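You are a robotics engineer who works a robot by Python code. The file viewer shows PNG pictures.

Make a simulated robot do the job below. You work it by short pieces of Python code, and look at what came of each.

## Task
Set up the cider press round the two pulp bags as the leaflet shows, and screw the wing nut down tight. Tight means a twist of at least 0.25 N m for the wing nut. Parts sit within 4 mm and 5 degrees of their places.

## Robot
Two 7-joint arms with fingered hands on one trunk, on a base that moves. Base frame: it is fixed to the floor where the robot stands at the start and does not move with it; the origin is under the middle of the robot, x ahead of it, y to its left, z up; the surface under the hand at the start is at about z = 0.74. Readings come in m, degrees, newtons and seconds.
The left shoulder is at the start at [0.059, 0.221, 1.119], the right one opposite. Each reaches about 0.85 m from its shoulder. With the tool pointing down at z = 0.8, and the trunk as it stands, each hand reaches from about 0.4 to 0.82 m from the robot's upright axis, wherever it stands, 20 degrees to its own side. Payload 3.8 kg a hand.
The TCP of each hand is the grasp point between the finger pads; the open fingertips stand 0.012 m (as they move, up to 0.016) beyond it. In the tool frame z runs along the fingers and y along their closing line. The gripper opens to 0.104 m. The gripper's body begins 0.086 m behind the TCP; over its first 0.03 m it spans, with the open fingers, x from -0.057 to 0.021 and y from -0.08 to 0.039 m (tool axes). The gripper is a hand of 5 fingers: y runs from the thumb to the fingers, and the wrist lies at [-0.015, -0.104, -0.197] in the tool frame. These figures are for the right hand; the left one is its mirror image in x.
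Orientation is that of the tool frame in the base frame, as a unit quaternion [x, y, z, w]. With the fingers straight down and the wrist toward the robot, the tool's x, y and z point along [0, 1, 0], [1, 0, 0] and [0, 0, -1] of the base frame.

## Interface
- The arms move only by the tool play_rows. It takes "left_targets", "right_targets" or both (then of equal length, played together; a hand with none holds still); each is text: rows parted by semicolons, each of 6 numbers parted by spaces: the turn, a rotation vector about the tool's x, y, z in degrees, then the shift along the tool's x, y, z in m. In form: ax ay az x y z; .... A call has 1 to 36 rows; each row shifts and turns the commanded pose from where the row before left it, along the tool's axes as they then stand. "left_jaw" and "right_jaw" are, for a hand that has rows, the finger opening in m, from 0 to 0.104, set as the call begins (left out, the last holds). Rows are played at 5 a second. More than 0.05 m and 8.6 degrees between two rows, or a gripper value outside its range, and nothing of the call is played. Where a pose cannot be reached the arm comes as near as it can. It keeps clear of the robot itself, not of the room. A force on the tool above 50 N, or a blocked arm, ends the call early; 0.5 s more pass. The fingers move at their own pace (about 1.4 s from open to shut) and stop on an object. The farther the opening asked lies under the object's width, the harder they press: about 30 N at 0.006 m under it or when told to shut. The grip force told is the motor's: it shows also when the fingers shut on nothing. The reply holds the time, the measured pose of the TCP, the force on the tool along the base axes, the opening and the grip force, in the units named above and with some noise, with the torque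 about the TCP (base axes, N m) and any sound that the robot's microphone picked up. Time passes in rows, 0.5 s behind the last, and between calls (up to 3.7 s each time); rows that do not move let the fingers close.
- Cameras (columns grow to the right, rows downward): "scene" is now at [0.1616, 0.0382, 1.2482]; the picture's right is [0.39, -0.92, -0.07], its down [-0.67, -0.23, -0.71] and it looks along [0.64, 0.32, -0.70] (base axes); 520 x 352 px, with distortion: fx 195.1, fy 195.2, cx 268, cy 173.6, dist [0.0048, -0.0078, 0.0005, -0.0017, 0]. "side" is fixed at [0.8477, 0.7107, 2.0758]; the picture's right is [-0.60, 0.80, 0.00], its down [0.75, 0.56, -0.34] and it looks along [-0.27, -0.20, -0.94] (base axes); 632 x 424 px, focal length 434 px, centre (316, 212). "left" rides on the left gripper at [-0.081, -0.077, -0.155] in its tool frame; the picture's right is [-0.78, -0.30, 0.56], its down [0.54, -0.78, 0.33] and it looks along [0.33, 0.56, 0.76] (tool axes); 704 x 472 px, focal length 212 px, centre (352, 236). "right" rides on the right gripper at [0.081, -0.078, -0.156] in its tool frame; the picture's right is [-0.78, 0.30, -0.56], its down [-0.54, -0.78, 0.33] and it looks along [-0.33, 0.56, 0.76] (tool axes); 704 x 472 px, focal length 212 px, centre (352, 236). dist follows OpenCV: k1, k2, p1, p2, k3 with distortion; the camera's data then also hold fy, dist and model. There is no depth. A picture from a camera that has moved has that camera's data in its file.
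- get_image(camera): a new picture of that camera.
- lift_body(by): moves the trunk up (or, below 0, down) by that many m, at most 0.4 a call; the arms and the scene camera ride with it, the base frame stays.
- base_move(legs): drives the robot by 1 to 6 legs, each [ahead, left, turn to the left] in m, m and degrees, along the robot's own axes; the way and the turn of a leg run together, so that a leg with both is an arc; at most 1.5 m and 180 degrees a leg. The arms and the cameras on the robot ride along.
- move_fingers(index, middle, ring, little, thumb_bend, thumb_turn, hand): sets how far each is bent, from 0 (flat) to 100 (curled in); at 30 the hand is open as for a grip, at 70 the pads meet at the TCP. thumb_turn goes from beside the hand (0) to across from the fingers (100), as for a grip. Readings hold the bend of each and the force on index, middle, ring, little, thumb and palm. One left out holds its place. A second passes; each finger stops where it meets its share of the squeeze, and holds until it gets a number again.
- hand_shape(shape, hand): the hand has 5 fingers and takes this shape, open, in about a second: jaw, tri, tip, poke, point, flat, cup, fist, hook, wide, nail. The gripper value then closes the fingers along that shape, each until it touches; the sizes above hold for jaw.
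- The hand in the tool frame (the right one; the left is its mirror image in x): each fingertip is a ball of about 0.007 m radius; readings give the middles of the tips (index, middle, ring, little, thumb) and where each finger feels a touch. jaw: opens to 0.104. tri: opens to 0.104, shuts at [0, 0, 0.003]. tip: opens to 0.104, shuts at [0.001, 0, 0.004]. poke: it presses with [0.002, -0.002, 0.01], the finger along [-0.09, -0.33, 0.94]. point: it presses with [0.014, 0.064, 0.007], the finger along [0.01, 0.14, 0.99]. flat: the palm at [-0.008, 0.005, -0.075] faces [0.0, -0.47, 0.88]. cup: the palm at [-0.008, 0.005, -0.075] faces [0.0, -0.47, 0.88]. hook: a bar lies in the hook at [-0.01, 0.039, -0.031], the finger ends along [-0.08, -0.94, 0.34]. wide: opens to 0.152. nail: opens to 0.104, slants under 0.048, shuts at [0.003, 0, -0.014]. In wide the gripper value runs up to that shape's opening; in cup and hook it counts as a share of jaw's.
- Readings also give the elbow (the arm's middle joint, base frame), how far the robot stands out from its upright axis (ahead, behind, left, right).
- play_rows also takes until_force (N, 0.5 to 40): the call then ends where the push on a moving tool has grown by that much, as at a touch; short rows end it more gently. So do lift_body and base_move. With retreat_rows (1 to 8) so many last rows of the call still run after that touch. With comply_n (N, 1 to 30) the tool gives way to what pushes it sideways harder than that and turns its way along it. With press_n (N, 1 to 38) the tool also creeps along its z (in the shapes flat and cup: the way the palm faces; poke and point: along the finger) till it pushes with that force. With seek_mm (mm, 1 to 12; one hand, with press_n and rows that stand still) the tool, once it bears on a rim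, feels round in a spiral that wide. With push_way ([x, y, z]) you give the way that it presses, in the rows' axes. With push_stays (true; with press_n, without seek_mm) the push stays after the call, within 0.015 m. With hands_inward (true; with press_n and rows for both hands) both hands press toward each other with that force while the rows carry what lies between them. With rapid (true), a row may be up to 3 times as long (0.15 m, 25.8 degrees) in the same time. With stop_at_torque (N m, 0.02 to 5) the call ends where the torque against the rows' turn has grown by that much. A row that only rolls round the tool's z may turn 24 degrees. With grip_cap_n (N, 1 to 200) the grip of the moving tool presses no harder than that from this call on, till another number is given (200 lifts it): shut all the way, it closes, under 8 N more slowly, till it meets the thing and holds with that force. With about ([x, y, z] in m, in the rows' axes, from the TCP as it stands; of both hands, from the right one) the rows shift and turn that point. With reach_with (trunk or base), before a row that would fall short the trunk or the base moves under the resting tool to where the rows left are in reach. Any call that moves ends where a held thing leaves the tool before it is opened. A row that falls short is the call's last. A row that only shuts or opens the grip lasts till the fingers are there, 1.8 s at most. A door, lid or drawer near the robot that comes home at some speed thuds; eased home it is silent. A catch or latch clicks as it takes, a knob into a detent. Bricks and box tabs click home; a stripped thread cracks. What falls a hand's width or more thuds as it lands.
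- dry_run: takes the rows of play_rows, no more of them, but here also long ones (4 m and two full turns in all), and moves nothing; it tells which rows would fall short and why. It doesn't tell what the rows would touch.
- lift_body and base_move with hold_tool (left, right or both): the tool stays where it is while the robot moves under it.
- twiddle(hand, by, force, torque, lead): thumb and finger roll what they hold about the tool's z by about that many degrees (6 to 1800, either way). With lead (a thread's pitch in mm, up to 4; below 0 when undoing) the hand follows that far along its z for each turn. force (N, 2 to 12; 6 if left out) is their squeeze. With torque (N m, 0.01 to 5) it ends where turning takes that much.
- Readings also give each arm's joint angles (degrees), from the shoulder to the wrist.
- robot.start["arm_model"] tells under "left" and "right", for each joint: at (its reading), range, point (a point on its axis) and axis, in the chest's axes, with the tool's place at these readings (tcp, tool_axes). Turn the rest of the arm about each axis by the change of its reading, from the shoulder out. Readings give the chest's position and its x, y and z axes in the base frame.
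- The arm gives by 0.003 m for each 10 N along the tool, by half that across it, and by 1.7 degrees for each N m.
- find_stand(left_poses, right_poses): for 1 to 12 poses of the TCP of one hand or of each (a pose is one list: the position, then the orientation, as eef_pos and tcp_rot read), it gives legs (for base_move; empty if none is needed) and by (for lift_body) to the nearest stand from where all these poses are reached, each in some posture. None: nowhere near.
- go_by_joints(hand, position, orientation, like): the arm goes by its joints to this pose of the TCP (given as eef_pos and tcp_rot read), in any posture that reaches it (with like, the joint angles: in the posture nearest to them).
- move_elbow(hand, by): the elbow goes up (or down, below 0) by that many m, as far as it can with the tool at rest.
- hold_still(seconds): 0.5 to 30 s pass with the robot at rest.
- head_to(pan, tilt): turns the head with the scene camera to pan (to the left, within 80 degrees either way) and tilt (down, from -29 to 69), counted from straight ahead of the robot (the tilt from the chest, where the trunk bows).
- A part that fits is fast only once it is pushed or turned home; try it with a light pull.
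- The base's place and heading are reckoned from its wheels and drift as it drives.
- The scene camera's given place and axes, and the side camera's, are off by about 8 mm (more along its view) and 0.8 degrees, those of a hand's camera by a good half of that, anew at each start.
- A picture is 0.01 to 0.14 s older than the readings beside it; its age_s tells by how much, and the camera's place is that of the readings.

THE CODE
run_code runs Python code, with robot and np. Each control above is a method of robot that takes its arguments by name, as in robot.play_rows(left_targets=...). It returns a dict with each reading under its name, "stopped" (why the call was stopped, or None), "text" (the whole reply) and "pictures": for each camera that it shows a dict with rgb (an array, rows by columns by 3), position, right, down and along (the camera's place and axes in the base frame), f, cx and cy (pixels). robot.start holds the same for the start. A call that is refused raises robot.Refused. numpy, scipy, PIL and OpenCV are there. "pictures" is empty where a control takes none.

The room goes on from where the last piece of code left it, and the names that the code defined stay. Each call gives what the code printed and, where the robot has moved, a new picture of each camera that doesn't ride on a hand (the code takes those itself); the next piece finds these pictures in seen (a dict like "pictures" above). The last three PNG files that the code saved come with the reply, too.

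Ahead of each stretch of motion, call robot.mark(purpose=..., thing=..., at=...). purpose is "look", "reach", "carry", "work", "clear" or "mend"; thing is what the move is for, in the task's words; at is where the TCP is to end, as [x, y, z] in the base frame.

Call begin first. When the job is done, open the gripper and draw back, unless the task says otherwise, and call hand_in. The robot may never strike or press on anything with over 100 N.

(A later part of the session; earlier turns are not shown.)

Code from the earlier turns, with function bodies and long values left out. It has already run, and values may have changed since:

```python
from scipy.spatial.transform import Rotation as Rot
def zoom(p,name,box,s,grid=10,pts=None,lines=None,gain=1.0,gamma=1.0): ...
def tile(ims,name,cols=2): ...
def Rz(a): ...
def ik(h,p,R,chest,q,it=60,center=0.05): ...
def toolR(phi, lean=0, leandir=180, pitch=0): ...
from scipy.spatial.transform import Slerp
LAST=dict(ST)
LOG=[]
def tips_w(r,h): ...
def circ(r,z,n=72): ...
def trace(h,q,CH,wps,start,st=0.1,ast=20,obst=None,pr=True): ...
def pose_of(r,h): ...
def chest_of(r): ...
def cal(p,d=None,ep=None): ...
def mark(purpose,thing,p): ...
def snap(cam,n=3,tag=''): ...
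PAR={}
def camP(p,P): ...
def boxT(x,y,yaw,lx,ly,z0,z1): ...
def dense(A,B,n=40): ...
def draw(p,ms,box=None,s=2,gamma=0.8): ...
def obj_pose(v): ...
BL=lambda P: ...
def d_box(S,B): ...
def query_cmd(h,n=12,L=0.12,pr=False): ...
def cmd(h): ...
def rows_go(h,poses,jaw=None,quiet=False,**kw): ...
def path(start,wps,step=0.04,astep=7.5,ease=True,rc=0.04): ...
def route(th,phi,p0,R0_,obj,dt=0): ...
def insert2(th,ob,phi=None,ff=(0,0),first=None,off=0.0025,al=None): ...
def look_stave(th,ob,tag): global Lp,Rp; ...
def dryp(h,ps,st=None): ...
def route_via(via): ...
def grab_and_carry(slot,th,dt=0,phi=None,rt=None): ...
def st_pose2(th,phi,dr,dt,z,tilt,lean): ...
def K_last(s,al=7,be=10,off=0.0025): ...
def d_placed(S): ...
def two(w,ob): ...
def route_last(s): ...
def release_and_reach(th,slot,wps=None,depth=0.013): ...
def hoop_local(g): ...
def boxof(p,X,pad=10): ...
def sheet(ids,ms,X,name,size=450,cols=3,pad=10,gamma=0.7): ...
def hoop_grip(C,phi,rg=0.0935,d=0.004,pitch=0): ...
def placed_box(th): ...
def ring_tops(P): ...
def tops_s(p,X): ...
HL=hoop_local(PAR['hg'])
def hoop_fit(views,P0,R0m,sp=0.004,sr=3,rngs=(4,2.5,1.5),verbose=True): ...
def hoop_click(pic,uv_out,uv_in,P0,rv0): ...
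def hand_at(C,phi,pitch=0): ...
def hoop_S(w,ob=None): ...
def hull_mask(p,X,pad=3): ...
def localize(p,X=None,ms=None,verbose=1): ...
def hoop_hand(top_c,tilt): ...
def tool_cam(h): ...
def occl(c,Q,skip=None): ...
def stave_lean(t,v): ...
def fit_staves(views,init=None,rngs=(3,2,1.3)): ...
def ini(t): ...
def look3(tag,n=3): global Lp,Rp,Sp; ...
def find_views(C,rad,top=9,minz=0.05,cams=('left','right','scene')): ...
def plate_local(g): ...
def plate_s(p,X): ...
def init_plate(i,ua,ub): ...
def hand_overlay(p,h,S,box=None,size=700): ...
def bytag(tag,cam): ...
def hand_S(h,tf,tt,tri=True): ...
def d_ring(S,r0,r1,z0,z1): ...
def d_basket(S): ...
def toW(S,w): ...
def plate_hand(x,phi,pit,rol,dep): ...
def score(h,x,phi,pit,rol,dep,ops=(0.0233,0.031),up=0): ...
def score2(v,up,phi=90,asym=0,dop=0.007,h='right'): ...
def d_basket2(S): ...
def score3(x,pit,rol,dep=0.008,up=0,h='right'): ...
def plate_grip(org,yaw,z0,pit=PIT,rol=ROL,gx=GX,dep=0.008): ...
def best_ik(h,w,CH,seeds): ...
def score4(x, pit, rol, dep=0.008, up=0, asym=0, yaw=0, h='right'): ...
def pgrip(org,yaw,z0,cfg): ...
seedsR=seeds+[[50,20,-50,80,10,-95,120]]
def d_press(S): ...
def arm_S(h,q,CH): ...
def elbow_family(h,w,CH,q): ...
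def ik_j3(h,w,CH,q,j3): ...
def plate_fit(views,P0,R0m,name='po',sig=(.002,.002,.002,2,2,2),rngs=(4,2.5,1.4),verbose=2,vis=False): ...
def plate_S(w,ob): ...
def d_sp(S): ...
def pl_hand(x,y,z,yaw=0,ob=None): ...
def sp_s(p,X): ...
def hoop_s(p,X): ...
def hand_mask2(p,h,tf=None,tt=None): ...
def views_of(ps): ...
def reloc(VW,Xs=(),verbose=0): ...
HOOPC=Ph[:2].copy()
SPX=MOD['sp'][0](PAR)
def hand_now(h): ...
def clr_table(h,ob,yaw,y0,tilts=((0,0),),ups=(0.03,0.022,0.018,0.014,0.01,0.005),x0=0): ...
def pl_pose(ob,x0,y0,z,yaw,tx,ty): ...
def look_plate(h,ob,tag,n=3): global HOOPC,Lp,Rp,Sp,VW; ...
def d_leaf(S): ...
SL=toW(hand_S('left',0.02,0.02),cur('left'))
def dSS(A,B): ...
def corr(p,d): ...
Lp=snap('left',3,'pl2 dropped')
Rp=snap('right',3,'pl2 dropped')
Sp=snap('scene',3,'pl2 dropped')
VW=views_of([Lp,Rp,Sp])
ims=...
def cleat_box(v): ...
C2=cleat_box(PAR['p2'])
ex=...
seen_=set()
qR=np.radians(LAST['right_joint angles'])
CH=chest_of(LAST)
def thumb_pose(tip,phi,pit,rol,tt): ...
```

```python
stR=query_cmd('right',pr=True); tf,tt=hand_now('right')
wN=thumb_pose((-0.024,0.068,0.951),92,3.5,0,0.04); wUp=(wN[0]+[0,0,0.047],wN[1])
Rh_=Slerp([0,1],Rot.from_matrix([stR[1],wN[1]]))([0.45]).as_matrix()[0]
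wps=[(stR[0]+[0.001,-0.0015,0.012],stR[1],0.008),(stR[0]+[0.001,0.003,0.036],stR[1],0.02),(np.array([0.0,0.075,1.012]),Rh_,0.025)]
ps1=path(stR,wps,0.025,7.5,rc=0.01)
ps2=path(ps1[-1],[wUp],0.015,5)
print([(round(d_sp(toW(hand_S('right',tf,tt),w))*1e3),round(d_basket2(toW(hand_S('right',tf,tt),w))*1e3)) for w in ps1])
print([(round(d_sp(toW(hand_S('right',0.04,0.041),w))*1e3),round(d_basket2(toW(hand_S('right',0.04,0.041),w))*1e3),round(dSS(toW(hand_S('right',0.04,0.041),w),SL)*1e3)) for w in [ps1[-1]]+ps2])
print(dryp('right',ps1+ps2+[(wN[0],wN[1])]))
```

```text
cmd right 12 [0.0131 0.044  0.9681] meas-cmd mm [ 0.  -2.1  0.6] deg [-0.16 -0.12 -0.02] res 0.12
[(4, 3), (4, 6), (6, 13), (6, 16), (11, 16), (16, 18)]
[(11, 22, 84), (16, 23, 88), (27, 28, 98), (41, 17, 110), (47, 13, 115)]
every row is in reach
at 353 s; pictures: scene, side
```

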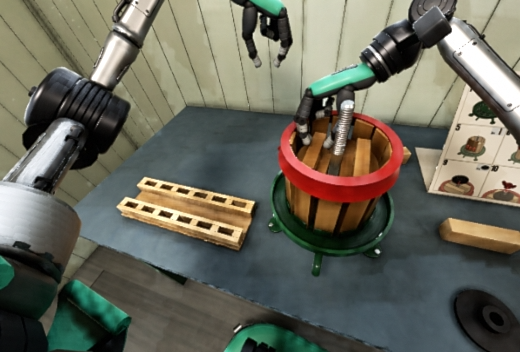

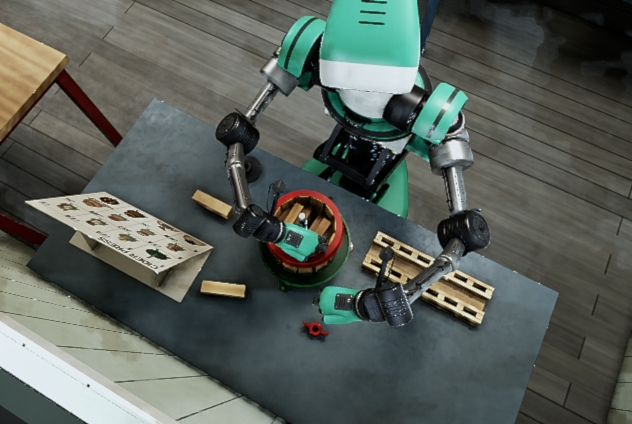

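```python
wps[0]=(stR[0]+[0.001,-0.0025,0.012],stR[1],0.008); wps[1]=(stR[0]+[0.001,0.002,0.036],stR[1],0.02)
ps1=path(stR,wps,0.025,7.5,rc=0.01)
mark('mend','half plate',wN[0])
r=rows_go('right',ps1)
if not r['stopped']:
    r=rows_go('right',ps2,jaw=0.066); print(r['right_shape'],r['right_fingertips'])
def look_all(tag,n=3,pl=True,name='a.png',ms=('p1','p2','ho')):
    global Lp,Rp,Sp,VW,HOOPC
    Lp=snap('left',n,tag); Rp=snap('right',n,tag); Sp=snap('scene',n,tag)
    VW=views_of([Lp,Rp,Sp]); reloc(VW,[])
    Ph,Rh=hoop_fit(VW,np.r_[HOOPC,0.9828],np.eye(3),sr=0.5,rngs=(3,2,1.3),verbose=True); HOOPC=Ph[:2].copy()
    if pl:
        for nm in('p1','p2'):
            P_,R_=obj_pose(PAR[nm]); yw=PAR[nm][5]; P0_=P_-Rz(yw)@[0,-0.0435,0.03]; P0_[2]=0.9187
            Pn,Rn=plate_fit(VW,P0_,Rz(yw),name=nm,sig=(.003,.003,.0007,0.5,0.5,3),rngs=(4,3,2,1.4),vis=True); print(nm,'origin',Pn)
    sheet([Lp,Rp,Sp],list(ms),np.vstack([circ(0.09,0.983),SPX]),name,size=700,cols=2,pad=15)
HOOPC=np.array([0.0,0.0025]); look_all('pl2 up')
```

```text
right T [-0.0004  0.0756  1.0116] phi 89.7 z [-0.194  0.095 -0.976] F [ 0.4 -0.1 -0.5] M [ 0.04 -0.02  0.  ] w 0.0265 g 0.0
   q [91.1, 7.4, -53.9, 78.0, 99.1, -87.2, -22.7] ff [0.0, 0.0, 0.1, 0.0, 0.1, 0.0] bend [64.0, 65.0, 100.0, 100.0, 58.0, 100.0] elbow [-0.135 -0.273  1.031]
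t 354.4 | right joints allow a turn about the tool's z of: [170.0, -50.0]
   err mm [-0.4  0.6 -0.4] deg [-0.06 -0.1  -0.06]
right T [-0.0259  0.1082  1.0024] phi 91.9 z [-0.004  0.062 -0.998] F [-0.3  0.9  0.6] M [-0.02  0.03  0.03] w 0.0675 g 0.1
   q [91.3, 7.1, -57.8, 89.3, 90.3, -81.7, -18.7] ff [0.1, 0.0, 0.0, 0.1, 0.0, 0.0] bend [44.0, 44.0, 95.0, 96.0, 44.0, 99.0] elbow [-0.134 -0.27   1.034]
t 355.6 | right joints allow a turn about the tool's z of: [170.0, -80.0]
   err mm [-0.5  0.4 -1. ] deg [ 0.08  0.12 -0.09]
tri [[0.0083, 0.0397, 0.0037], [-0.0087, 0.0404, 0.0038], [-0.0257, -0.0061, -0.0552], [-0.0373, -0.0079, -0.062], [-0.0002, -0.041, 0.003]]
ho [ 0.0001  0.0025  0.9837  0.1863 -0.3846] sd [0.     0.0001 0.0001 0.1005 0.0809]
  left pl2 up [('ho', 277, 0.35)]
  right pl2 up [('ho', 524, 0.36)]
  scene pl2 up [('ho', 280, 0.22)]
p1 [-0.0033 -0.043   0.9487  0.1791  0.2504 -2.61  ] sd [0.0001 0.0001 0.0004 0.22   0.3045 0.1546]
  left pl2 up [('p1', 109, 0.12)]
  right pl2 up [('p1', 187, 0.29)]
  scene pl2 up [('p1', 92, 0.3)]
p1 origin [-0.0015  0.0005  0.9188]
p2 [  0.0016   0.0427   0.9493  -0.0693   0.1794 174.5041] sd [0.0002 0.0001 0.0003 0.1803 0.2164 0.0895]
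  left pl2 up [('p2', 93, 0.1)]
  right pl2 up [('p2', 376, 0.19)]
  scene pl2 up [('p2', 89, 0.24)]
p2 origin [-0.0027 -0.0006  0.9193]
at 356 s; pictures: scene, side, a.png
```

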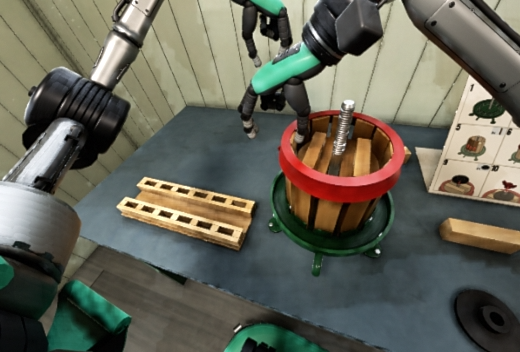

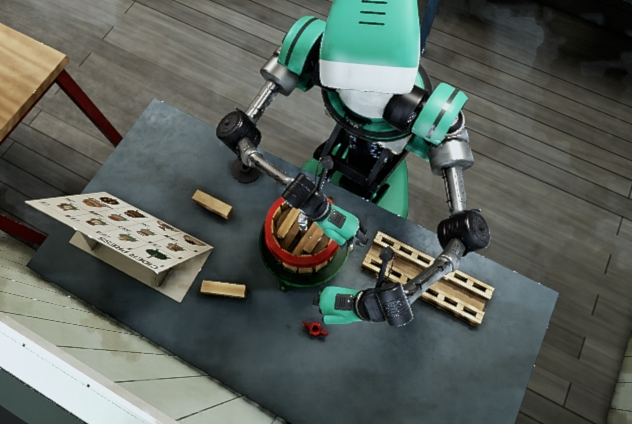

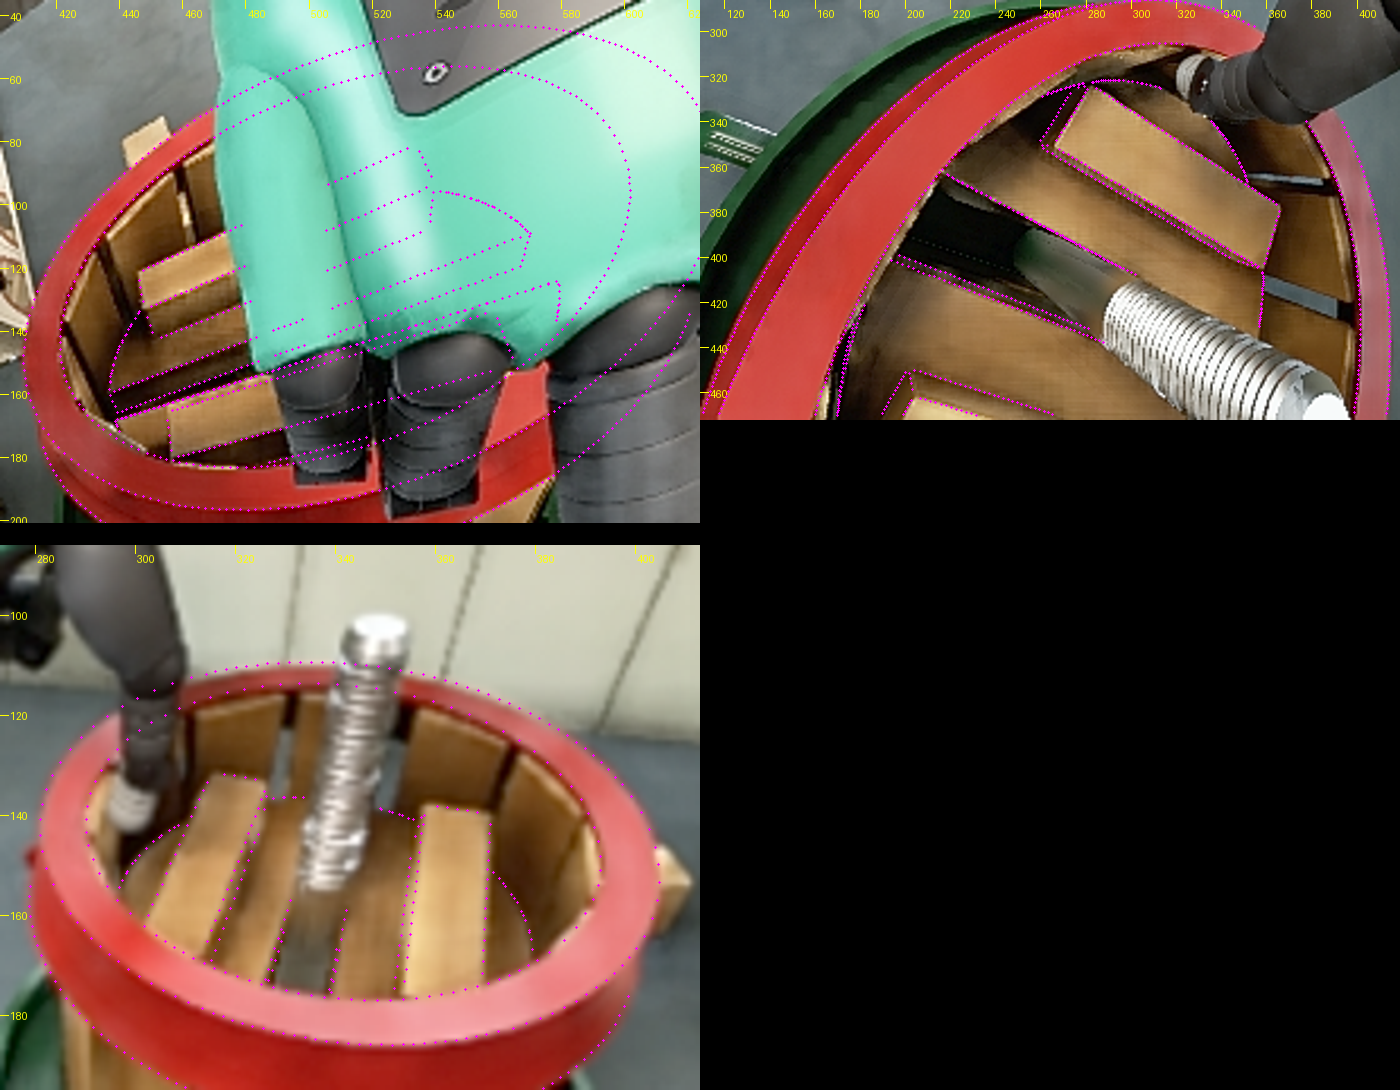

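```python
for v in VW: print(v['cam'],PAR[v['key']].round(4))
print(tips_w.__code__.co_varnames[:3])
def tipsT(h,st=None):
    st=st or LAST; p,R=pose_of(st,h); return np.array(st[h+'_fingertips'])@R.T+p
tp=tipsT('right'); print(tp[4])
c=camP(Rp,PAR); c0=cal(Rp); dpos=c['position']-c0['position']; print('cam offset in T',dpos)
# true thumb position: carry the picture's correction over to the tool
A0=np.array([c0['right'],c0['down'],c0['along']]); A1=np.array([c['right'],c['down'],c['along']])
def true_pt(x): return c['position']+A1.T@(A0@(x-c0['position']))
print('thumb true',true_pt(tp[4]))
zoom(camP(Sp,PAR),'a.png',(280,110,330,165),14,pts=[tp[4],true_pt(tp[4])],gamma=0.7)
```

```text
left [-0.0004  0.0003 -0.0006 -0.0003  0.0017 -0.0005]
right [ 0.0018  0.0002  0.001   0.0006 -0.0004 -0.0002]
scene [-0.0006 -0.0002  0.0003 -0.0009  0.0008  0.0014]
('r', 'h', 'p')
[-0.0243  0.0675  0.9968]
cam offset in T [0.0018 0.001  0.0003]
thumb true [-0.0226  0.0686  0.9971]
at 356 s; pictures: a.png
```

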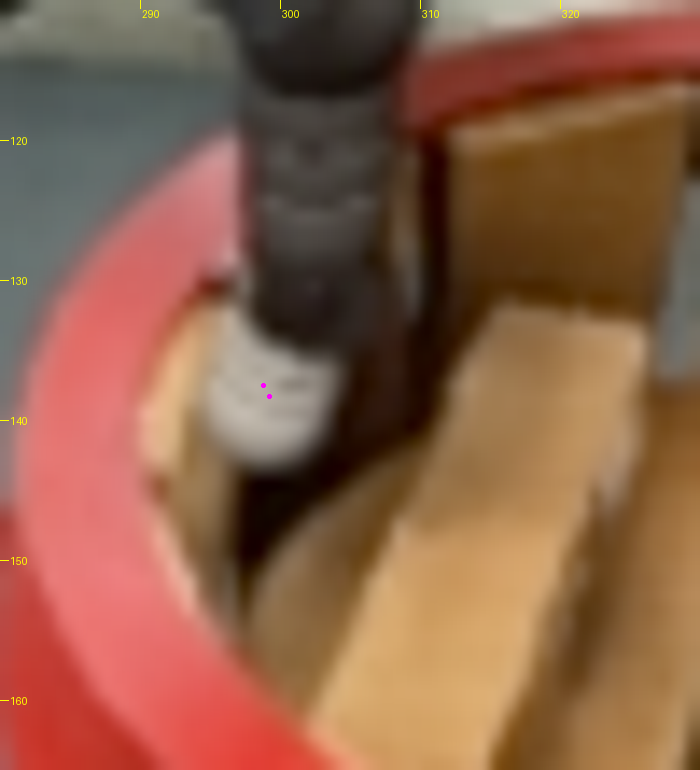

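```python
stR=cmd('right'); tp=tipsT('right')[4]; tp=tp+np.array([0.001,0.0005,0])
def at_tip(t): return (stR[0]+(np.array(t)-tp),stR[1])
ps=path(stR,[at_tip((-0.0232,0.0688,0.975))+(0.012,),at_tip((-0.0232,0.0684,0.9515))+(0.008,)],0.012,5,rc=0.002,ease=False)+[at_tip((-0.0232,0.0665,0.9512)),at_tip((-0.0242,0.0648,0.9512)),at_tip((-0.0252,0.0630,0.9512))]
r=rows_go('right',ps,until_force=4)
print(tipsT('right')[4]+[0.001,0.0005,0],r.get('right_touch'))
PAR['p2'][5]=177
look_all('pl2 push')
```

```text
right T [-0.0266  0.1032  0.9571] phi 91.9 z [-0.004  0.062 -0.998] F [0.7 1.9 1.9] M [-0.06 -0.    0.04] w 0.0655 g 0.0
   q [87.0, 10.2, -60.8, 92.8, 88.5, -78.0, -20.1] ff [0.1, 0.0, 0.0, 0.0, 3.0, 0.0] bend [44.0, 44.0, 95.0, 96.0, 45.0, 100.0] elbow [-0.14  -0.285  1.012]
t 358.4 | right joints allow a turn about the tool's z of: [180.0, -90.0]
   err mm [ 0.6  0.5 -0.7] deg [ 0.08  0.12 -0.09]
[-0.0244  0.0657  0.9515] [None, None, None, None, [-0.0004, -0.0487, -0.0028]]
ho [ 0.0003  0.0024  0.9837  0.2562 -0.3272] sd [0.     0.0001 0.0001 0.0997 0.0582]
  left pl2 push [('ho', 257, 0.29)]
  right pl2 push [('ho', 567, 0.34)]
  scene pl2 push [('ho', 239, 0.2)]
p1 [-0.0037 -0.043   0.949   0.2109  0.2081 -2.7106] sd [0.0002 0.0001 0.0004 0.2635 0.3755 0.1531]
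  left pl2 push [('p1', 100, 0.12)]
  right pl2 push [('p1', 107, 0.18)]
  scene pl2 push [('p1', 93, 0.2)]
p1 origin [-0.0018  0.0006  0.9191]
p2 [  0.0004   0.0424   0.9497   0.1338   0.0616 176.8265] sd [0.0002 0.0001 0.0003 0.1782 0.1787 0.0876]
  left pl2 push [('p2', 84, 0.08)]
  right pl2 push [('p2', 368, 0.26)]
  scene pl2 push [('p2', 70, 0.41)]
p2 origin [-0.002  -0.001   0.9196]
at 358 s; pictures: scene, side, a.png
```

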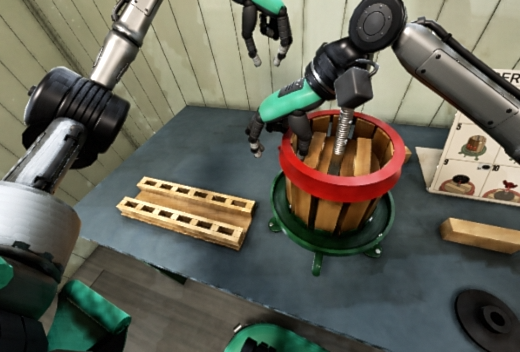

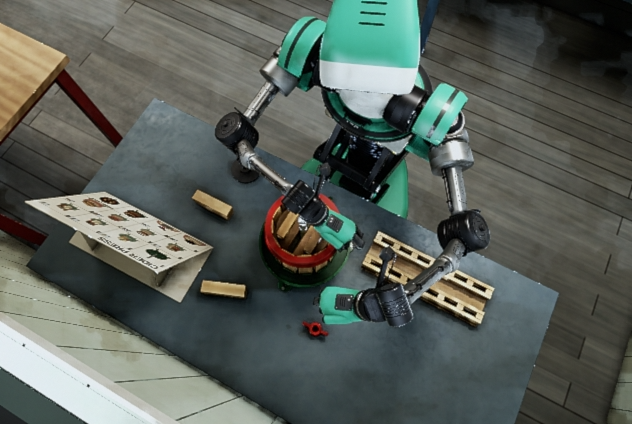

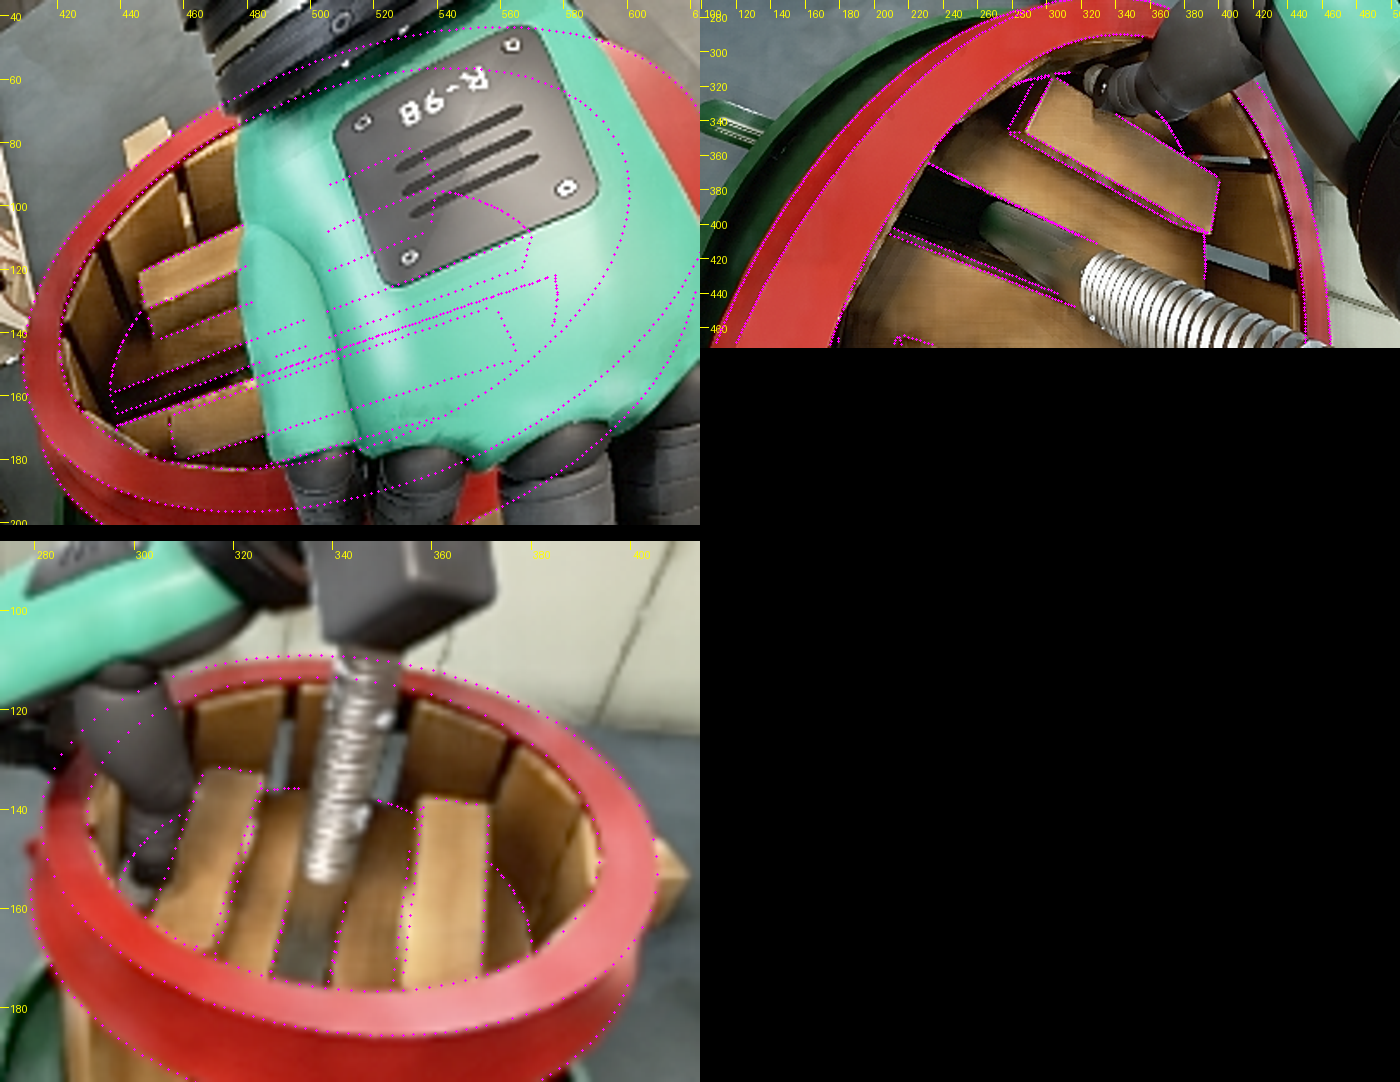

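```python
stR=cmd('right')
r=rows_go('right',[(stR[0]+[-0.0012,-0.0014,0],stR[1])])
print(tipsT('right')[4]+[0.001,0.0005,0],r.get('right_touch'))
PAR['p2'][5]=178.5
look_all('pl2 push2')
```

```text
right T [-0.0307  0.102   0.9571] phi 91.9 z [-0.004  0.062 -0.998] F [0.5 4.4 1.7] M [-0.07  0.   -0.01] w 0.0651 g 0.0
   q [86.9, 10.5, -60.8, 93.3, 88.5, -78.1, -19.8] ff [0.0, 0.0, 0.0, 0.0, 4.1, 0.1] bend [44.0, 44.0, 95.0, 96.0, 46.0, 99.0] elbow [-0.138 -0.285  1.01 ]
t 359.0 | right joints allow a turn about the tool's z of: [180.0, -100.0]
   err mm [-2.2  0.7 -0.7] deg [ 0.08  0.12 -0.09]
[-0.0297  0.0642  0.9511] [None, None, None, None, [0.001, -0.0485, -0.003]]
ho [ 0.0002  0.0024  0.9838  0.2652 -0.3058] sd [0.     0.0001 0.0001 0.1004 0.0585]
  left pl2 push2 [('ho', 254, 0.3)]
  right pl2 push2 [('ho', 566, 0.37)]
  scene pl2 push2 [('ho', 233, 0.22)]
p1 [-0.0034 -0.043   0.9492  0.353   0.275  -2.5999] sd [0.0003 0.0001 0.0004 0.2607 0.3713 0.1505]
  left pl2 push2 [('p1', 111, 0.14)]
  right pl2 push2 [('p1', 111, 0.19)]
  scene pl2 push2 [('p1', 91, 0.23)]
p1 origin [-0.0016  0.0006  0.9194]
p2 [ -0.0014   0.0421   0.9497   0.2247   0.123  180.5227] sd [0.0002 0.0001 0.0003 0.2107 0.1707 0.0813]
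  left pl2 push2 [('p2', 90, 0.07)]
  right pl2 push2 [('p2', 365, 0.32)]
  scene pl2 push2 [('p2', 70, 0.28)]
p2 origin [-0.0011 -0.0013  0.9196]
at 359 s; pictures: scene, side, a.png
```

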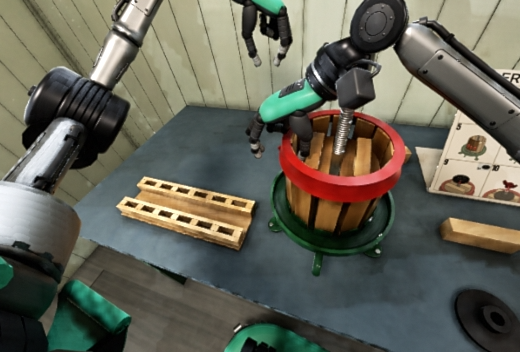

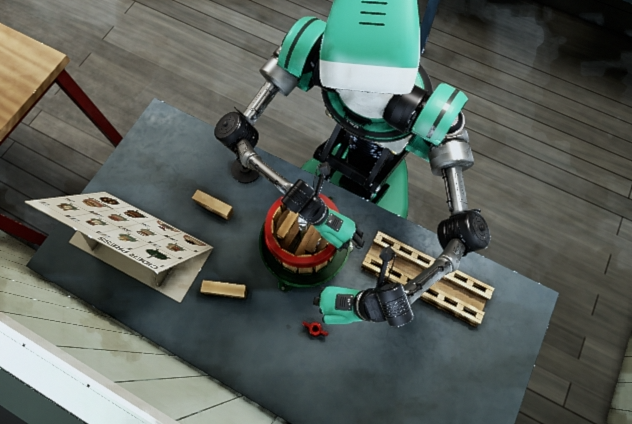

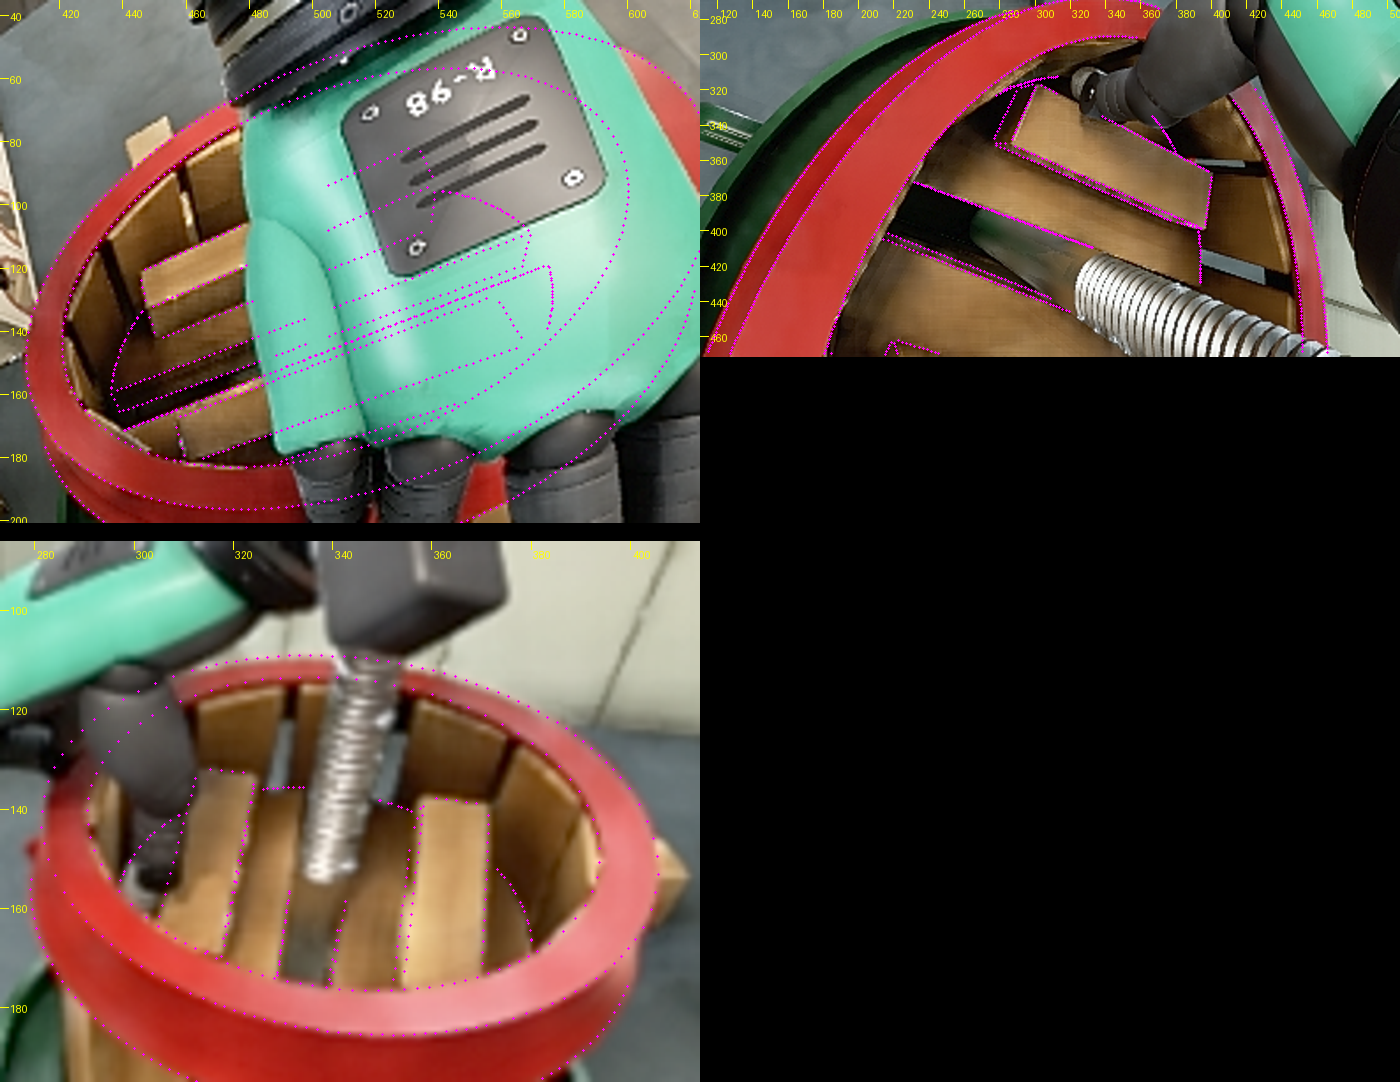

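```python
stR=cmd('right'); print(stR[0])
C2=cleat_box(PAR['p2']); PAR['p1'][:]=[-0.003,-0.0433,0.949,0,0,-2.5]; C1=cleat_box(PAR['p1'])
print(np.unique(np.c_[np.hypot(HL[:,0],HL[:,1]),HL[:,2]].round(4),axis=0))
for y,z in((0.1065,0.957),(0.1065,0.975),(0.085,0.977),(0.072,0.977),(0.068,0.977),(0.072,0.99),(0.075,1.02)):
    w=(np.array([-0.024,y,z]),stR[1]); S=toW(hand_S('right',0.04,0.041),w)
    print(y,z,'sp %.1f hoop %.1f cleat %.1f'%(d_sp(S)*1e3,d_ring(S-[0,0.0024,0,0],0.0844,0.1015,0.95,0.9833).min()*1e3,d_box(S,C2).min()*1e3), (np.array(LAST['right_fingertips'])[[0,1]]@w[1].T+w[0]).round(4).tolist())
def hand_S1(h,tf,tt):
    S=hand_S('right',tf,tt); keep=np.ones(len(S),bool); keep[16:32]=False; S=S[keep]
    x=-0.0105; S=np.vstack([S]+[np.r_[q,0.0085] for q in np.vstack([dense((x,0.028,-0.075),(x,0.012,-0.031),6),dense((x,0.012,-0.031),(x,-0.01,-0.05),4)])])
    if h=='left': S[:,0]*=-1
    return S
def index_pose(tip,phi,pit,rol,tf):
    R=toolR(phi)@Rot.from_euler('xy',[-pit,rol],degrees=True).as_matrix(); return np.array(tip)-R@[0.0083,tf,0.0037],R
qR=np.radians(LAST['right_joint angles'])
for phi in(0,20,35):
  for pit in(-5,0,5):
    for rol in(0,-8,-14):
        out=[]
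        for tip in[(-0.0658,-0.0255,0.9515),(-0.0585,-0.0293,0.9515)]:
            w=index_pose(tip,phi,pit,rol,0.04); S=toW(hand_S1('right',0.04,0.041),w)
            out.append('sp %.0f bask %.1f hoop %.1f cleat %.1f'%(d_sp(S)*1e3,d_basket2(S)*1e3,d_ring(S,0.0844,0.1063,0.95,0.9833).min()*1e3,d_box(S,C1).min()*1e3))
        b=best_ik('right',w,CH,seedsR)
        print(phi,pit,rol,w[0].round(3),out,b)
```

```text
[-0.0285  0.1014  0.9578]
[[ 0.0844  0.    ]
 [ 0.1008  0.    ]
 [ 0.1063 -0.0333]]
0.1065 0.957 sp 13.8 hoop 6.5 cleat 4.5 [[-0.0337, 0.146, 0.9557], [-0.0167, 0.1473, 0.9557]]
0.1065 0.975 sp 30.2 hoop 9.9 cleat 9.3 [[-0.0337, 0.146, 0.9737], [-0.0167, 0.1473, 0.9737]]
0.085 0.977 sp 25.8 hoop 15.6 cleat 6.0 [[-0.0337, 0.1245, 0.9757], [-0.0167, 0.1258, 0.9757]]
0.072 0.977 sp 14.9 hoop 2.7 cleat 6.0 [[-0.0337, 0.1115, 0.9757], [-0.0167, 0.1128, 0.9757]]
0.068 0.977 sp 11.9 hoop -1.3 cleat 6.3 [[-0.0337, 0.1075, 0.9757], [-0.0167, 0.1088, 0.9757]]
0.072 0.99 sp 14.9 hoop 4.2 cleat 19.0 [[-0.0337, 0.1115, 0.9887], [-0.0167, 0.1128, 0.9887]]
0.075 1.02 sp 20.0 hoop 30.8 cleat 49.0 [[-0.0337, 0.1145, 1.0187], [-0.0167, 0.1158, 1.0187]]
0 -5 0 [-0.098 -0.038  0.959] ['sp 45 bask -3.3 hoop -3.3 cleat 3.2', 'sp 40 bask -3.3 hoop -3.3 cleat -4.3'] (np.float64(11.976212467152138), array([118.,  31., -85., 132.,  76., -94.,  95.]))
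0 -5 -8 [-0.098 -0.037  0.96 ] ['sp 43 bask -1.0 hoop -1.0 cleat 3.8', 'sp 37 bask -1.0 hoop -1.0 cleat -4.1'] (np.float64(15.995197271470227), array([126.,  25., -91., 128.,  81., -95.,  95.]))
0 -5 -14 [-0.098 -0.036  0.96 ] ['sp 41 bask 0.2 hoop 0.2 cleat 4.3', 'sp 36 bask 0.2 hoop 0.2 cleat -3.9'] (np.float64(19.137402921298794), array([132.,  20., -96., 125.,  85., -95.,  94.]))
0 0 0 [-0.098 -0.038  0.955] ['sp 48 bask -5.6 hoop -5.6 cleat 4.0', 'sp 43 bask -5.6 hoop -5.6 cleat -3.8'] (np.float64(8.441772445025698), array([117.,  31., -85., 136.,  70., -96.,  98.]))
0 0 -8 [-0.098 -0.037  0.956] ['sp 46 bask -3.3 hoop -3.3 cleat 4.5', 'sp 40 bask -3.3 hoop -3.3 cleat -3.7'] (np.float64(12.367461690127726), array([125.,  25., -92., 132.,  76., -96.,  98.]))
0 0 -14 [-0.098 -0.036  0.957] ['sp 45 bask -2.1 hoop -2.1 cleat 4.8', 'sp 39 bask -2.1 hoop -2.1 cleat -3.4'] (np.float64(15.42703117559084), array([130.,  20., -95., 129.,  79., -97.,  97.]))
0 5 0 [-0.099 -0.038  0.952] ['sp 50 bask -8.2 hoop -8.2 cleat 4.7', 'sp 45 bask -8.2 hoop -8.2 cleat -3.3'] (np.float64(5.196489601704401), array([114.,  31., -85., 139.,  63., -99., 101.]))
0 5 -8 [-0.099 -0.037  0.953] ['sp 49 bask -5.9 hoop -5.9 cleat 5.0', 'sp 44 bask -5.9 hoop -5.9 cleat -3.2'] (np.float64(8.990762335299937), array([124.,  25., -92., 135.,  70., -99., 101.]))
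0 5 -14 [-0.099 -0.037  0.954] ['sp 48 bask -4.6 hoop -4.6 cleat 5.2', 'sp 42 bask -4.6 hoop -4.6 cleat -3.0'] (np.float64(11.941279517463792), array([129.,  20., -95., 132.,  73., -99., 100.]))
20 -5 0 [-0.093 -0.051  0.959] ['sp 44 bask -3.3 hoop -3.3 cleat 3.9', 'sp 39 bask -3.3 hoop -3.3 cleat -4.0'] (np.float64(9.962642137902902), array([104.,  39., -74., 134.,  73., -90.,  68.]))
20 -5 -8 [-0.093 -0.05   0.96 ] ['sp 44 bask -1.0 hoop -1.0 cleat 4.7', 'sp 39 bask -1.0 hoop -1.0 cleat -3.5'] (np.float64(11.276136496208132), array([114.,  34., -82., 133.,  74., -92.,  71.]))
20 -5 -14 [-0.093 -0.049  0.96 ] ['sp 45 bask 0.2 hoop 0.2 cleat 5.1', 'sp 39 bask 0.2 hoop 0.2 cleat -3.1'] (np.float64(12.488993614969687), array([120.,  30., -87., 132.,  75., -94.,  72.]))
20 0 0 [-0.093 -0.051  0.955] ['sp 48 bask -5.6 hoop -5.6 cleat 4.5', 'sp 42 bask -5.6 hoop -5.6 cleat -3.6'] (np.float64(5.700462972198187), array([100.,  40., -72., 138.,  65., -90.,  70.]))
20 0 -8 [-0.093 -0.05   0.956] ['sp 48 bask -3.3 hoop -3.3 cleat 5.1', 'sp 42 bask -3.3 hoop -3.3 cleat -3.2'] (np.float64(6.989784510395475), array([109.,  36., -80., 137.,  66., -93.,  72.]))
20 0 -14 [-0.094 -0.05   0.957] ['sp 48 bask -2.1 hoop -2.1 cleat 5.5', 'sp 42 bask -2.1 hoop -2.1 cleat -2.8'] (np.float64(8.181849564143567), array([116.,  32., -85., 136.,  68., -95.,  73.]))
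20 5 0 [-0.093 -0.051  0.952] ['sp 50 bask -8.2 hoop -8.2 cleat 4.9', 'sp 45 bask -8.2 hoop -8.2 cleat -3.2'] (np.float64(1.692747385919364), array([ 94.,  41., -69., 142.,  57., -92.,  70.]))
20 5 -8 [-0.093 -0.051  0.953] ['sp 50 bask -5.9 hoop -5.9 cleat 5.4', 'sp 45 bask -5.9 hoop -5.9 cleat -2.8'] (np.float64(2.945134635779564), array([104.,  37., -77., 141.,  58., -95.,  72.]))
20 5 -14 [-0.094 -0.051  0.954] ['sp 50 bask -4.6 hoop -4.6 cleat 5.5', 'sp 45 bask -4.6 hoop -4.6 cleat -2.5'] (np.float64(4.1059442366913235), array([111.,  33., -83., 140.,  59., -97.,  74.]))
35 -5 0 [-0.086 -0.059  0.959] ['sp 44 bask -3.3 hoop -3.3 cleat 4.6', 'sp 39 bask -3.3 hoop -3.3 cleat -3.6'] (np.float64(11.415103325255279), array([ 96.,  43., -67., 133.,  75., -86.,  48.]))
35 -5 -8 [-0.087 -0.058  0.96 ] ['sp 46 bask -1.0 hoop -1.0 cleat 5.2', 'sp 40 bask -1.0 hoop -1.0 cleat -3.0'] (np.float64(10.464067864052447), array([104.,  39., -73., 134.,  72., -89.,  50.]))
35 -5 -14 [-0.087 -0.057  0.96 ] ['sp 48 bask 0.2 hoop 0.2 cleat 5.5', 'sp 41 bask 0.2 hoop 0.2 cleat -2.5'] (np.float64(9.994437625837543), array([109.,  36., -78., 134.,  70., -91.,  53.]))
35 0 0 [-0.087 -0.059  0.955] ['sp 48 bask -5.6 hoop -5.6 cleat 4.8', 'sp 43 bask -5.6 hoop -5.6 cleat -3.4'] (np.float64(7.181416611456332), array([ 89.,  44., -62., 137.,  69., -85.,  48.]))
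35 0 -8 [-0.087 -0.059  0.956] ['sp 49 bask -3.3 hoop -3.3 cleat 5.5', 'sp 44 bask -3.3 hoop -3.3 cleat -2.8'] (np.float64(6.219107400826122), array([ 97.,  42., -69., 138.,  65., -88.,  50.]))
35 0 -14 [-0.087 -0.058  0.957] ['sp 50 bask -2.1 hoop -2.1 cleat 5.5', 'sp 44 bask -2.1 hoop -2.1 cleat -2.4'] (np.float64(5.738237129650833), array([103.,  39., -75., 138.,  63., -91.,  52.]))
35 5 0 [-0.087 -0.059  0.952] ['sp 50 bask -8.2 hoop -8.2 cleat 5.1', 'sp 45 bask -8.2 hoop -8.2 cleat -3.0'] (np.float64(3.2113871645303402), array([ 82.,  46., -58., 141.,  62., -83.,  47.]))
35 5 -8 [-0.087 -0.059  0.953] ['sp 51 bask -5.9 hoop -5.9 cleat 5.5', 'sp 45 bask -5.9 hoop -5.9 cleat -2.5'] (np.float64(2.240039179015907), array([ 90.,  43., -65., 142.,  58., -88.,  49.]))
35 5 -14 [-0.087 -0.059  0.954] ['sp 51 bask -4.6 hoop -4.6 cleat 5.5', 'sp 46 bask -4.6 hoop -4.6 cleat -2.4'] (np.float64(1.7477450157592744), array([ 95.,  41., -70., 142.,  56., -91.,  51.]))
at 359 s; pictures: none, as the robot has not moved
```

```python
for phi in(115,130,145):
  for pit in(4,10):
    for rol in(0,-8):
        out=[]
        for tip in[(-0.0665,-0.025,0.9515),(-0.0585,-0.0293,0.9515)]:
            w=thumb_pose(tip,phi,pit,rol,0.041); S=toW(hand_S('right',0.04,0.041),w)
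            out.append('sp %.0f bask %.1f hoop %.1f cleat %.1f'%(d_sp(S)*1e3,d_basket2(S)*1e3,d_ring(S,0.0844,0.1063,0.95,0.9833).min()*1e3,d_box(S,C1).min()*1e3))
        q,e,m_,_=trace('right',qR,CH,[(np.array([-0.024,0.075,1.02]),stR[1]),(w[0]+[0,0,0.05],w[1]),w],stR,pr=False)
        print(phi,pit,rol,w[0].round(3),out,np.degrees(q).round(),e,m_,'cam',(w[0]+w[1]@[0.083,-0.083,-0.165]).round(2))
```

```text
115 4 0 [-0.076  0.008  0.957] ['sp 14 bask -6.9 hoop -7.4 cleat 5.5', 'sp 7 bask -7.1 hoop -15.8 cleat -3.2'] [ 89.  27. -64. 102. 111. -83. -44.] 0.0 30 cam [-0.11 -0.11  1.12]
115 4 -8 [-0.076  0.007  0.957] ['sp 29 bask -5.1 hoop -7.0 cleat 6.0', 'sp 22 bask -8.1 hoop -14.9 cleat -2.8'] [ 87.  30. -62. 109. 107. -78. -46.] 0.0 34 cam [-0.13 -0.12  1.1 ]
115 10 0 [-0.075  0.007  0.962] ['sp 11 bask -9.2 hoop -8.5 cleat 5.1', 'sp 4 bask -9.7 hoop -17.3 cleat -3.4'] [ 84.  27. -59. 102. 113. -83. -47.] 0.0 31 cam [-0.1  -0.13  1.11]
115 10 -8 [-0.077  0.006  0.961] ['sp 26 bask -6.7 hoop -7.1 cleat 5.7', 'sp 20 bask -9.3 hoop -16.1 cleat -2.8'] [ 82.  31. -58. 108. 109. -78. -49.] 0.0 34 cam [-0.12 -0.14  1.1 ]
130 4 0 [-0.085  0.002  0.957] ['sp 16 bask 3.7 hoop 4.1 cleat 5.5', 'sp 10 bask -3.1 hoop -3.1 cleat -3.2'] [ 92.  24. -67.  97. 119. -89. -58.] 0.0 25 cam [-0.09 -0.12  1.12]
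130 4 -8 [-0.085  0.001  0.957] ['sp 31 bask 0.0 hoop 1.3 cleat 5.9', 'sp 26 bask -0.9 hoop -2.7 cleat -2.8'] [ 89.  28. -64. 104. 115. -85. -61.] 0.0 28 cam [-0.1  -0.14  1.1 ]
130 10 0 [-0.084  0.001  0.962] ['sp 12 bask 3.9 hoop 4.5 cleat 4.9', 'sp 6 bask -4.8 hoop -4.1 cleat -3.6'] [ 88.  24. -63.  96. 121. -90. -60.] 0.0 24 cam [-0.08 -0.14  1.11]
130 10 -8 [-0.085  0.     0.961] ['sp 28 bask 0.5 hoop 2.3 cleat 5.4', 'sp 22 bask -2.7 hoop -2.9 cleat -3.1'] [ 85.  27. -60. 102. 118. -86. -63.] 0.0 28 cam [-0.09 -0.15  1.1 ]
145 4 0 [-0.092 -0.006  0.957] ['sp 17 bask 3.5 hoop 3.5 cleat 5.4', 'sp 11 bask 3.6 hoop 3.6 cleat -3.3'] [ 96.  21. -71.  93. 125. -96. -71.] 0.0 19 cam [-0.06 -0.13  1.12]
145 4 -8 [-0.092 -0.007  0.957] ['sp 31 bask 0.7 hoop 2.3 cleat 5.7', 'sp 26 bask 5.5 hoop 6.7 cleat -2.9'] [ 92.  25. -67.  99. 122. -92. -74.] 0.0 23 cam [-0.07 -0.15  1.1 ]
145 10 0 [-0.091 -0.006  0.962] ['sp 9 bask 4.4 hoop 6.2 cleat 4.7', 'sp 6 bask 6.3 hoop 7.0 cleat -3.8'] [ 93.  21. -68.  90. 127. -98. -73.] 0.0 17 cam [-0.05 -0.14  1.11]
145 10 -8 [-0.092 -0.008  0.961] ['sp 25 bask 2.0 hoop 4.0 cleat 5.1', 'sp 21 bask 6.7 hoop 8.4 cleat -3.4'] [ 89.  24. -64.  96. 125. -94. -76.] 0.0 21 cam [-0.06 -0.16  1.1 ]
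at 359 s; pictures: none, as the robot has not moved
```

```python
Rn=stR[1]
wT=thumb_pose((-0.0665,-0.025,0.9515),142,7,-3,0.041); wTu=(wT[0]+[0,0,0.048],wT[1])
psA=[(np.array([-0.0265,0.1055,0.959]),Rn),(np.array([-0.025,0.1065,0.968]),Rn),(np.array([-0.024,0.101,0.9765]),Rn),(np.array([-0.024,0.086,0.977]),Rn),(np.array([-0.024,0.074,0.977]),Rn),(np.array([-0.024,0.069,0.977]),Rn),(np.array([-0.024,0.0655,0.977]),Rn),(np.array([-0.024,0.065,0.977]),Rn)]
psB=path(psA[-1],[(np.array([-0.026,0.073,0.984]),Rn,0.008),(np.array([-0.036,0.072,1.014]),Rn,0.02),(np.array([-0.075,0.04,1.018]),Slerp([0,1],Rot.from_matrix([Rn,wT[1]]))([0.55]).as_matrix()[0]),wTu],0.03,7.5,rc=0.012)
for w in psA+psB:
    S=toW(hand_S('right',0.04,0.041),w); print(w[0].round(3),'sp %.1f hoop %.1f cleat %.1f'%(d_sp(S)*1e3,d_ring(S,0.0844,0.102,0.95,0.9833).min()*1e3,d_box(S,C2).min()*1e3))
print(dryp('right',psA+psB+[wT]))
```

```text
[-0.026  0.106  0.959] sp 15.4 hoop 7.7 cleat 3.5
[-0.025  0.106  0.968] sp 23.8 hoop 7.3 cleat 5.7
[-0.024  0.101  0.976] sp 30.0 hoop 12.8 cleat 7.1
[-0.024  0.086  0.977] sp 26.7 hoop 18.4 cleat 6.0
[-0.024  0.074  0.977] sp 16.5 hoop 6.5 cleat 6.0
[-0.024  0.069  0.977] sp 12.6 hoop 1.6 cleat 6.1
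[-0.024  0.066  0.977] sp 10.0 hoop -1.9 cleat 7.1
[-0.024  0.065  0.977] sp 9.7 hoop -2.4 cleat 7.3
[-0.025  0.068  0.98 ] sp 12.7 hoop 1.2 cleat 9.1
[-0.027  0.073  0.988] sp 17.6 hoop 6.3 cleat 17.1
[-0.033  0.072  1.006] sp 21.7 hoop 18.4 cleat 34.8
[-0.042  0.067  1.015] sp 24.8 hoop 25.9 cleat 43.4
[-0.052  0.059  1.016] sp 25.6 hoop 26.8 cleat 45.0
[-0.062  0.051  1.017] sp 28.4 hoop 28.5 cleat 47.4
[-0.072  0.042  1.018] sp 32.7 hoop 30.8 cleat 50.2
[-0.08   0.031  1.016] sp 35.8 hoop 29.6 cleat 52.5
[-0.088  0.018  1.012] sp 40.0 hoop 23.7 cleat 55.9
[-0.096  0.005  1.009] sp 46.1 hoop 16.7 cleat 60.6
[-0.099 -0.     1.007] sp 48.9 hoop 13.8 cleat 62.8
every row is in reach
at 359 s; pictures: scene, side
```

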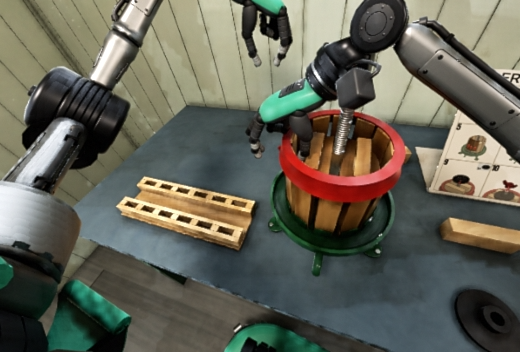

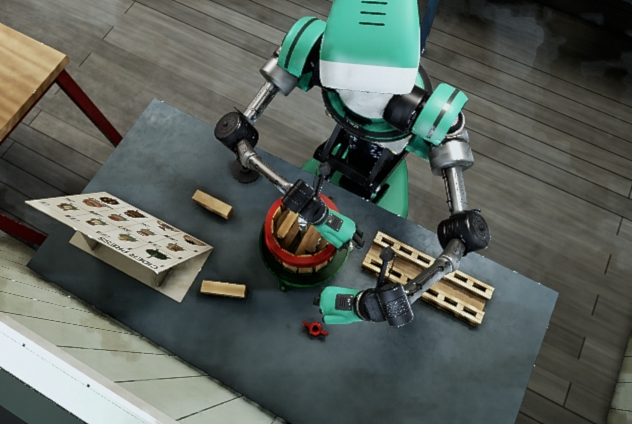

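```python
mark('mend','hoop',psA[-1][0])
r=rows_go('right',psA[:-1])
print(r.get('right_touch'))
HOOPC=np.array([0,0.0]); look_all('hoop push')
```

```text
right T [-0.025   0.0662  0.9769] phi 91.9 z [-0.006  0.062 -0.998] F [0.3 0.2 0.5] M [ 0.01 -0.03  0.02] w 0.0671 g 0.0
   q [87.0, 14.8, -57.3, 95.5, 91.4, -81.4, -21.3] ff [0.0, 0.4, 0.0, 0.0, 0.0, 0.0] bend [44.0, 44.0, 95.0, 96.0, 45.0, 99.0] elbow [-0.146 -0.307  1.014]
t 360.9 | right joints allow a turn about the tool's z of: [200.0, -110.0]
   err mm [-1.   0.7 -0.1] deg [ 0.08  0.24 -0.08]
[None, [-0.0087, 0.0337, 0.0045], None, None, None]
ho [ 0.0002  0.0016  0.9834 -0.1814 -0.1258] sd [0.     0.0001 0.0001 0.0984 0.0682]
  left hoop push [('ho', 329, 0.42)]
  right hoop push [('ho', 550, 0.41)]
  scene hoop push [('ho', 257, 0.2)]
p1 [-0.0032 -0.0427  0.9498  0.1608  0.4126 -2.4783] sd [0.0001 0.     0.0002 0.1817 0.1466 0.0608]
  left hoop push [('p1', 92, 0.17)]
  right hoop push [('p1', 481, 0.24)]
  scene hoop push [('p1', 95, 0.36)]
p1 origin [-0.0016  0.0008  0.9199]
p2 [  -0.002     0.0423    0.9489   -0.2746   -0.0953 -178.5682] sd [0.0001 0.0001 0.0002 0.2115 0.2553 0.118 ]
  left hoop push [('p2', 134, 0.19)]
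  right hoop push [('p2', 249, 0.17)]
  scene hoop push [('p2', 61, 0.15)]
p2 origin [-0.0008 -0.0013  0.9191]
at 361 s; pictures: scene, side, a.png
```

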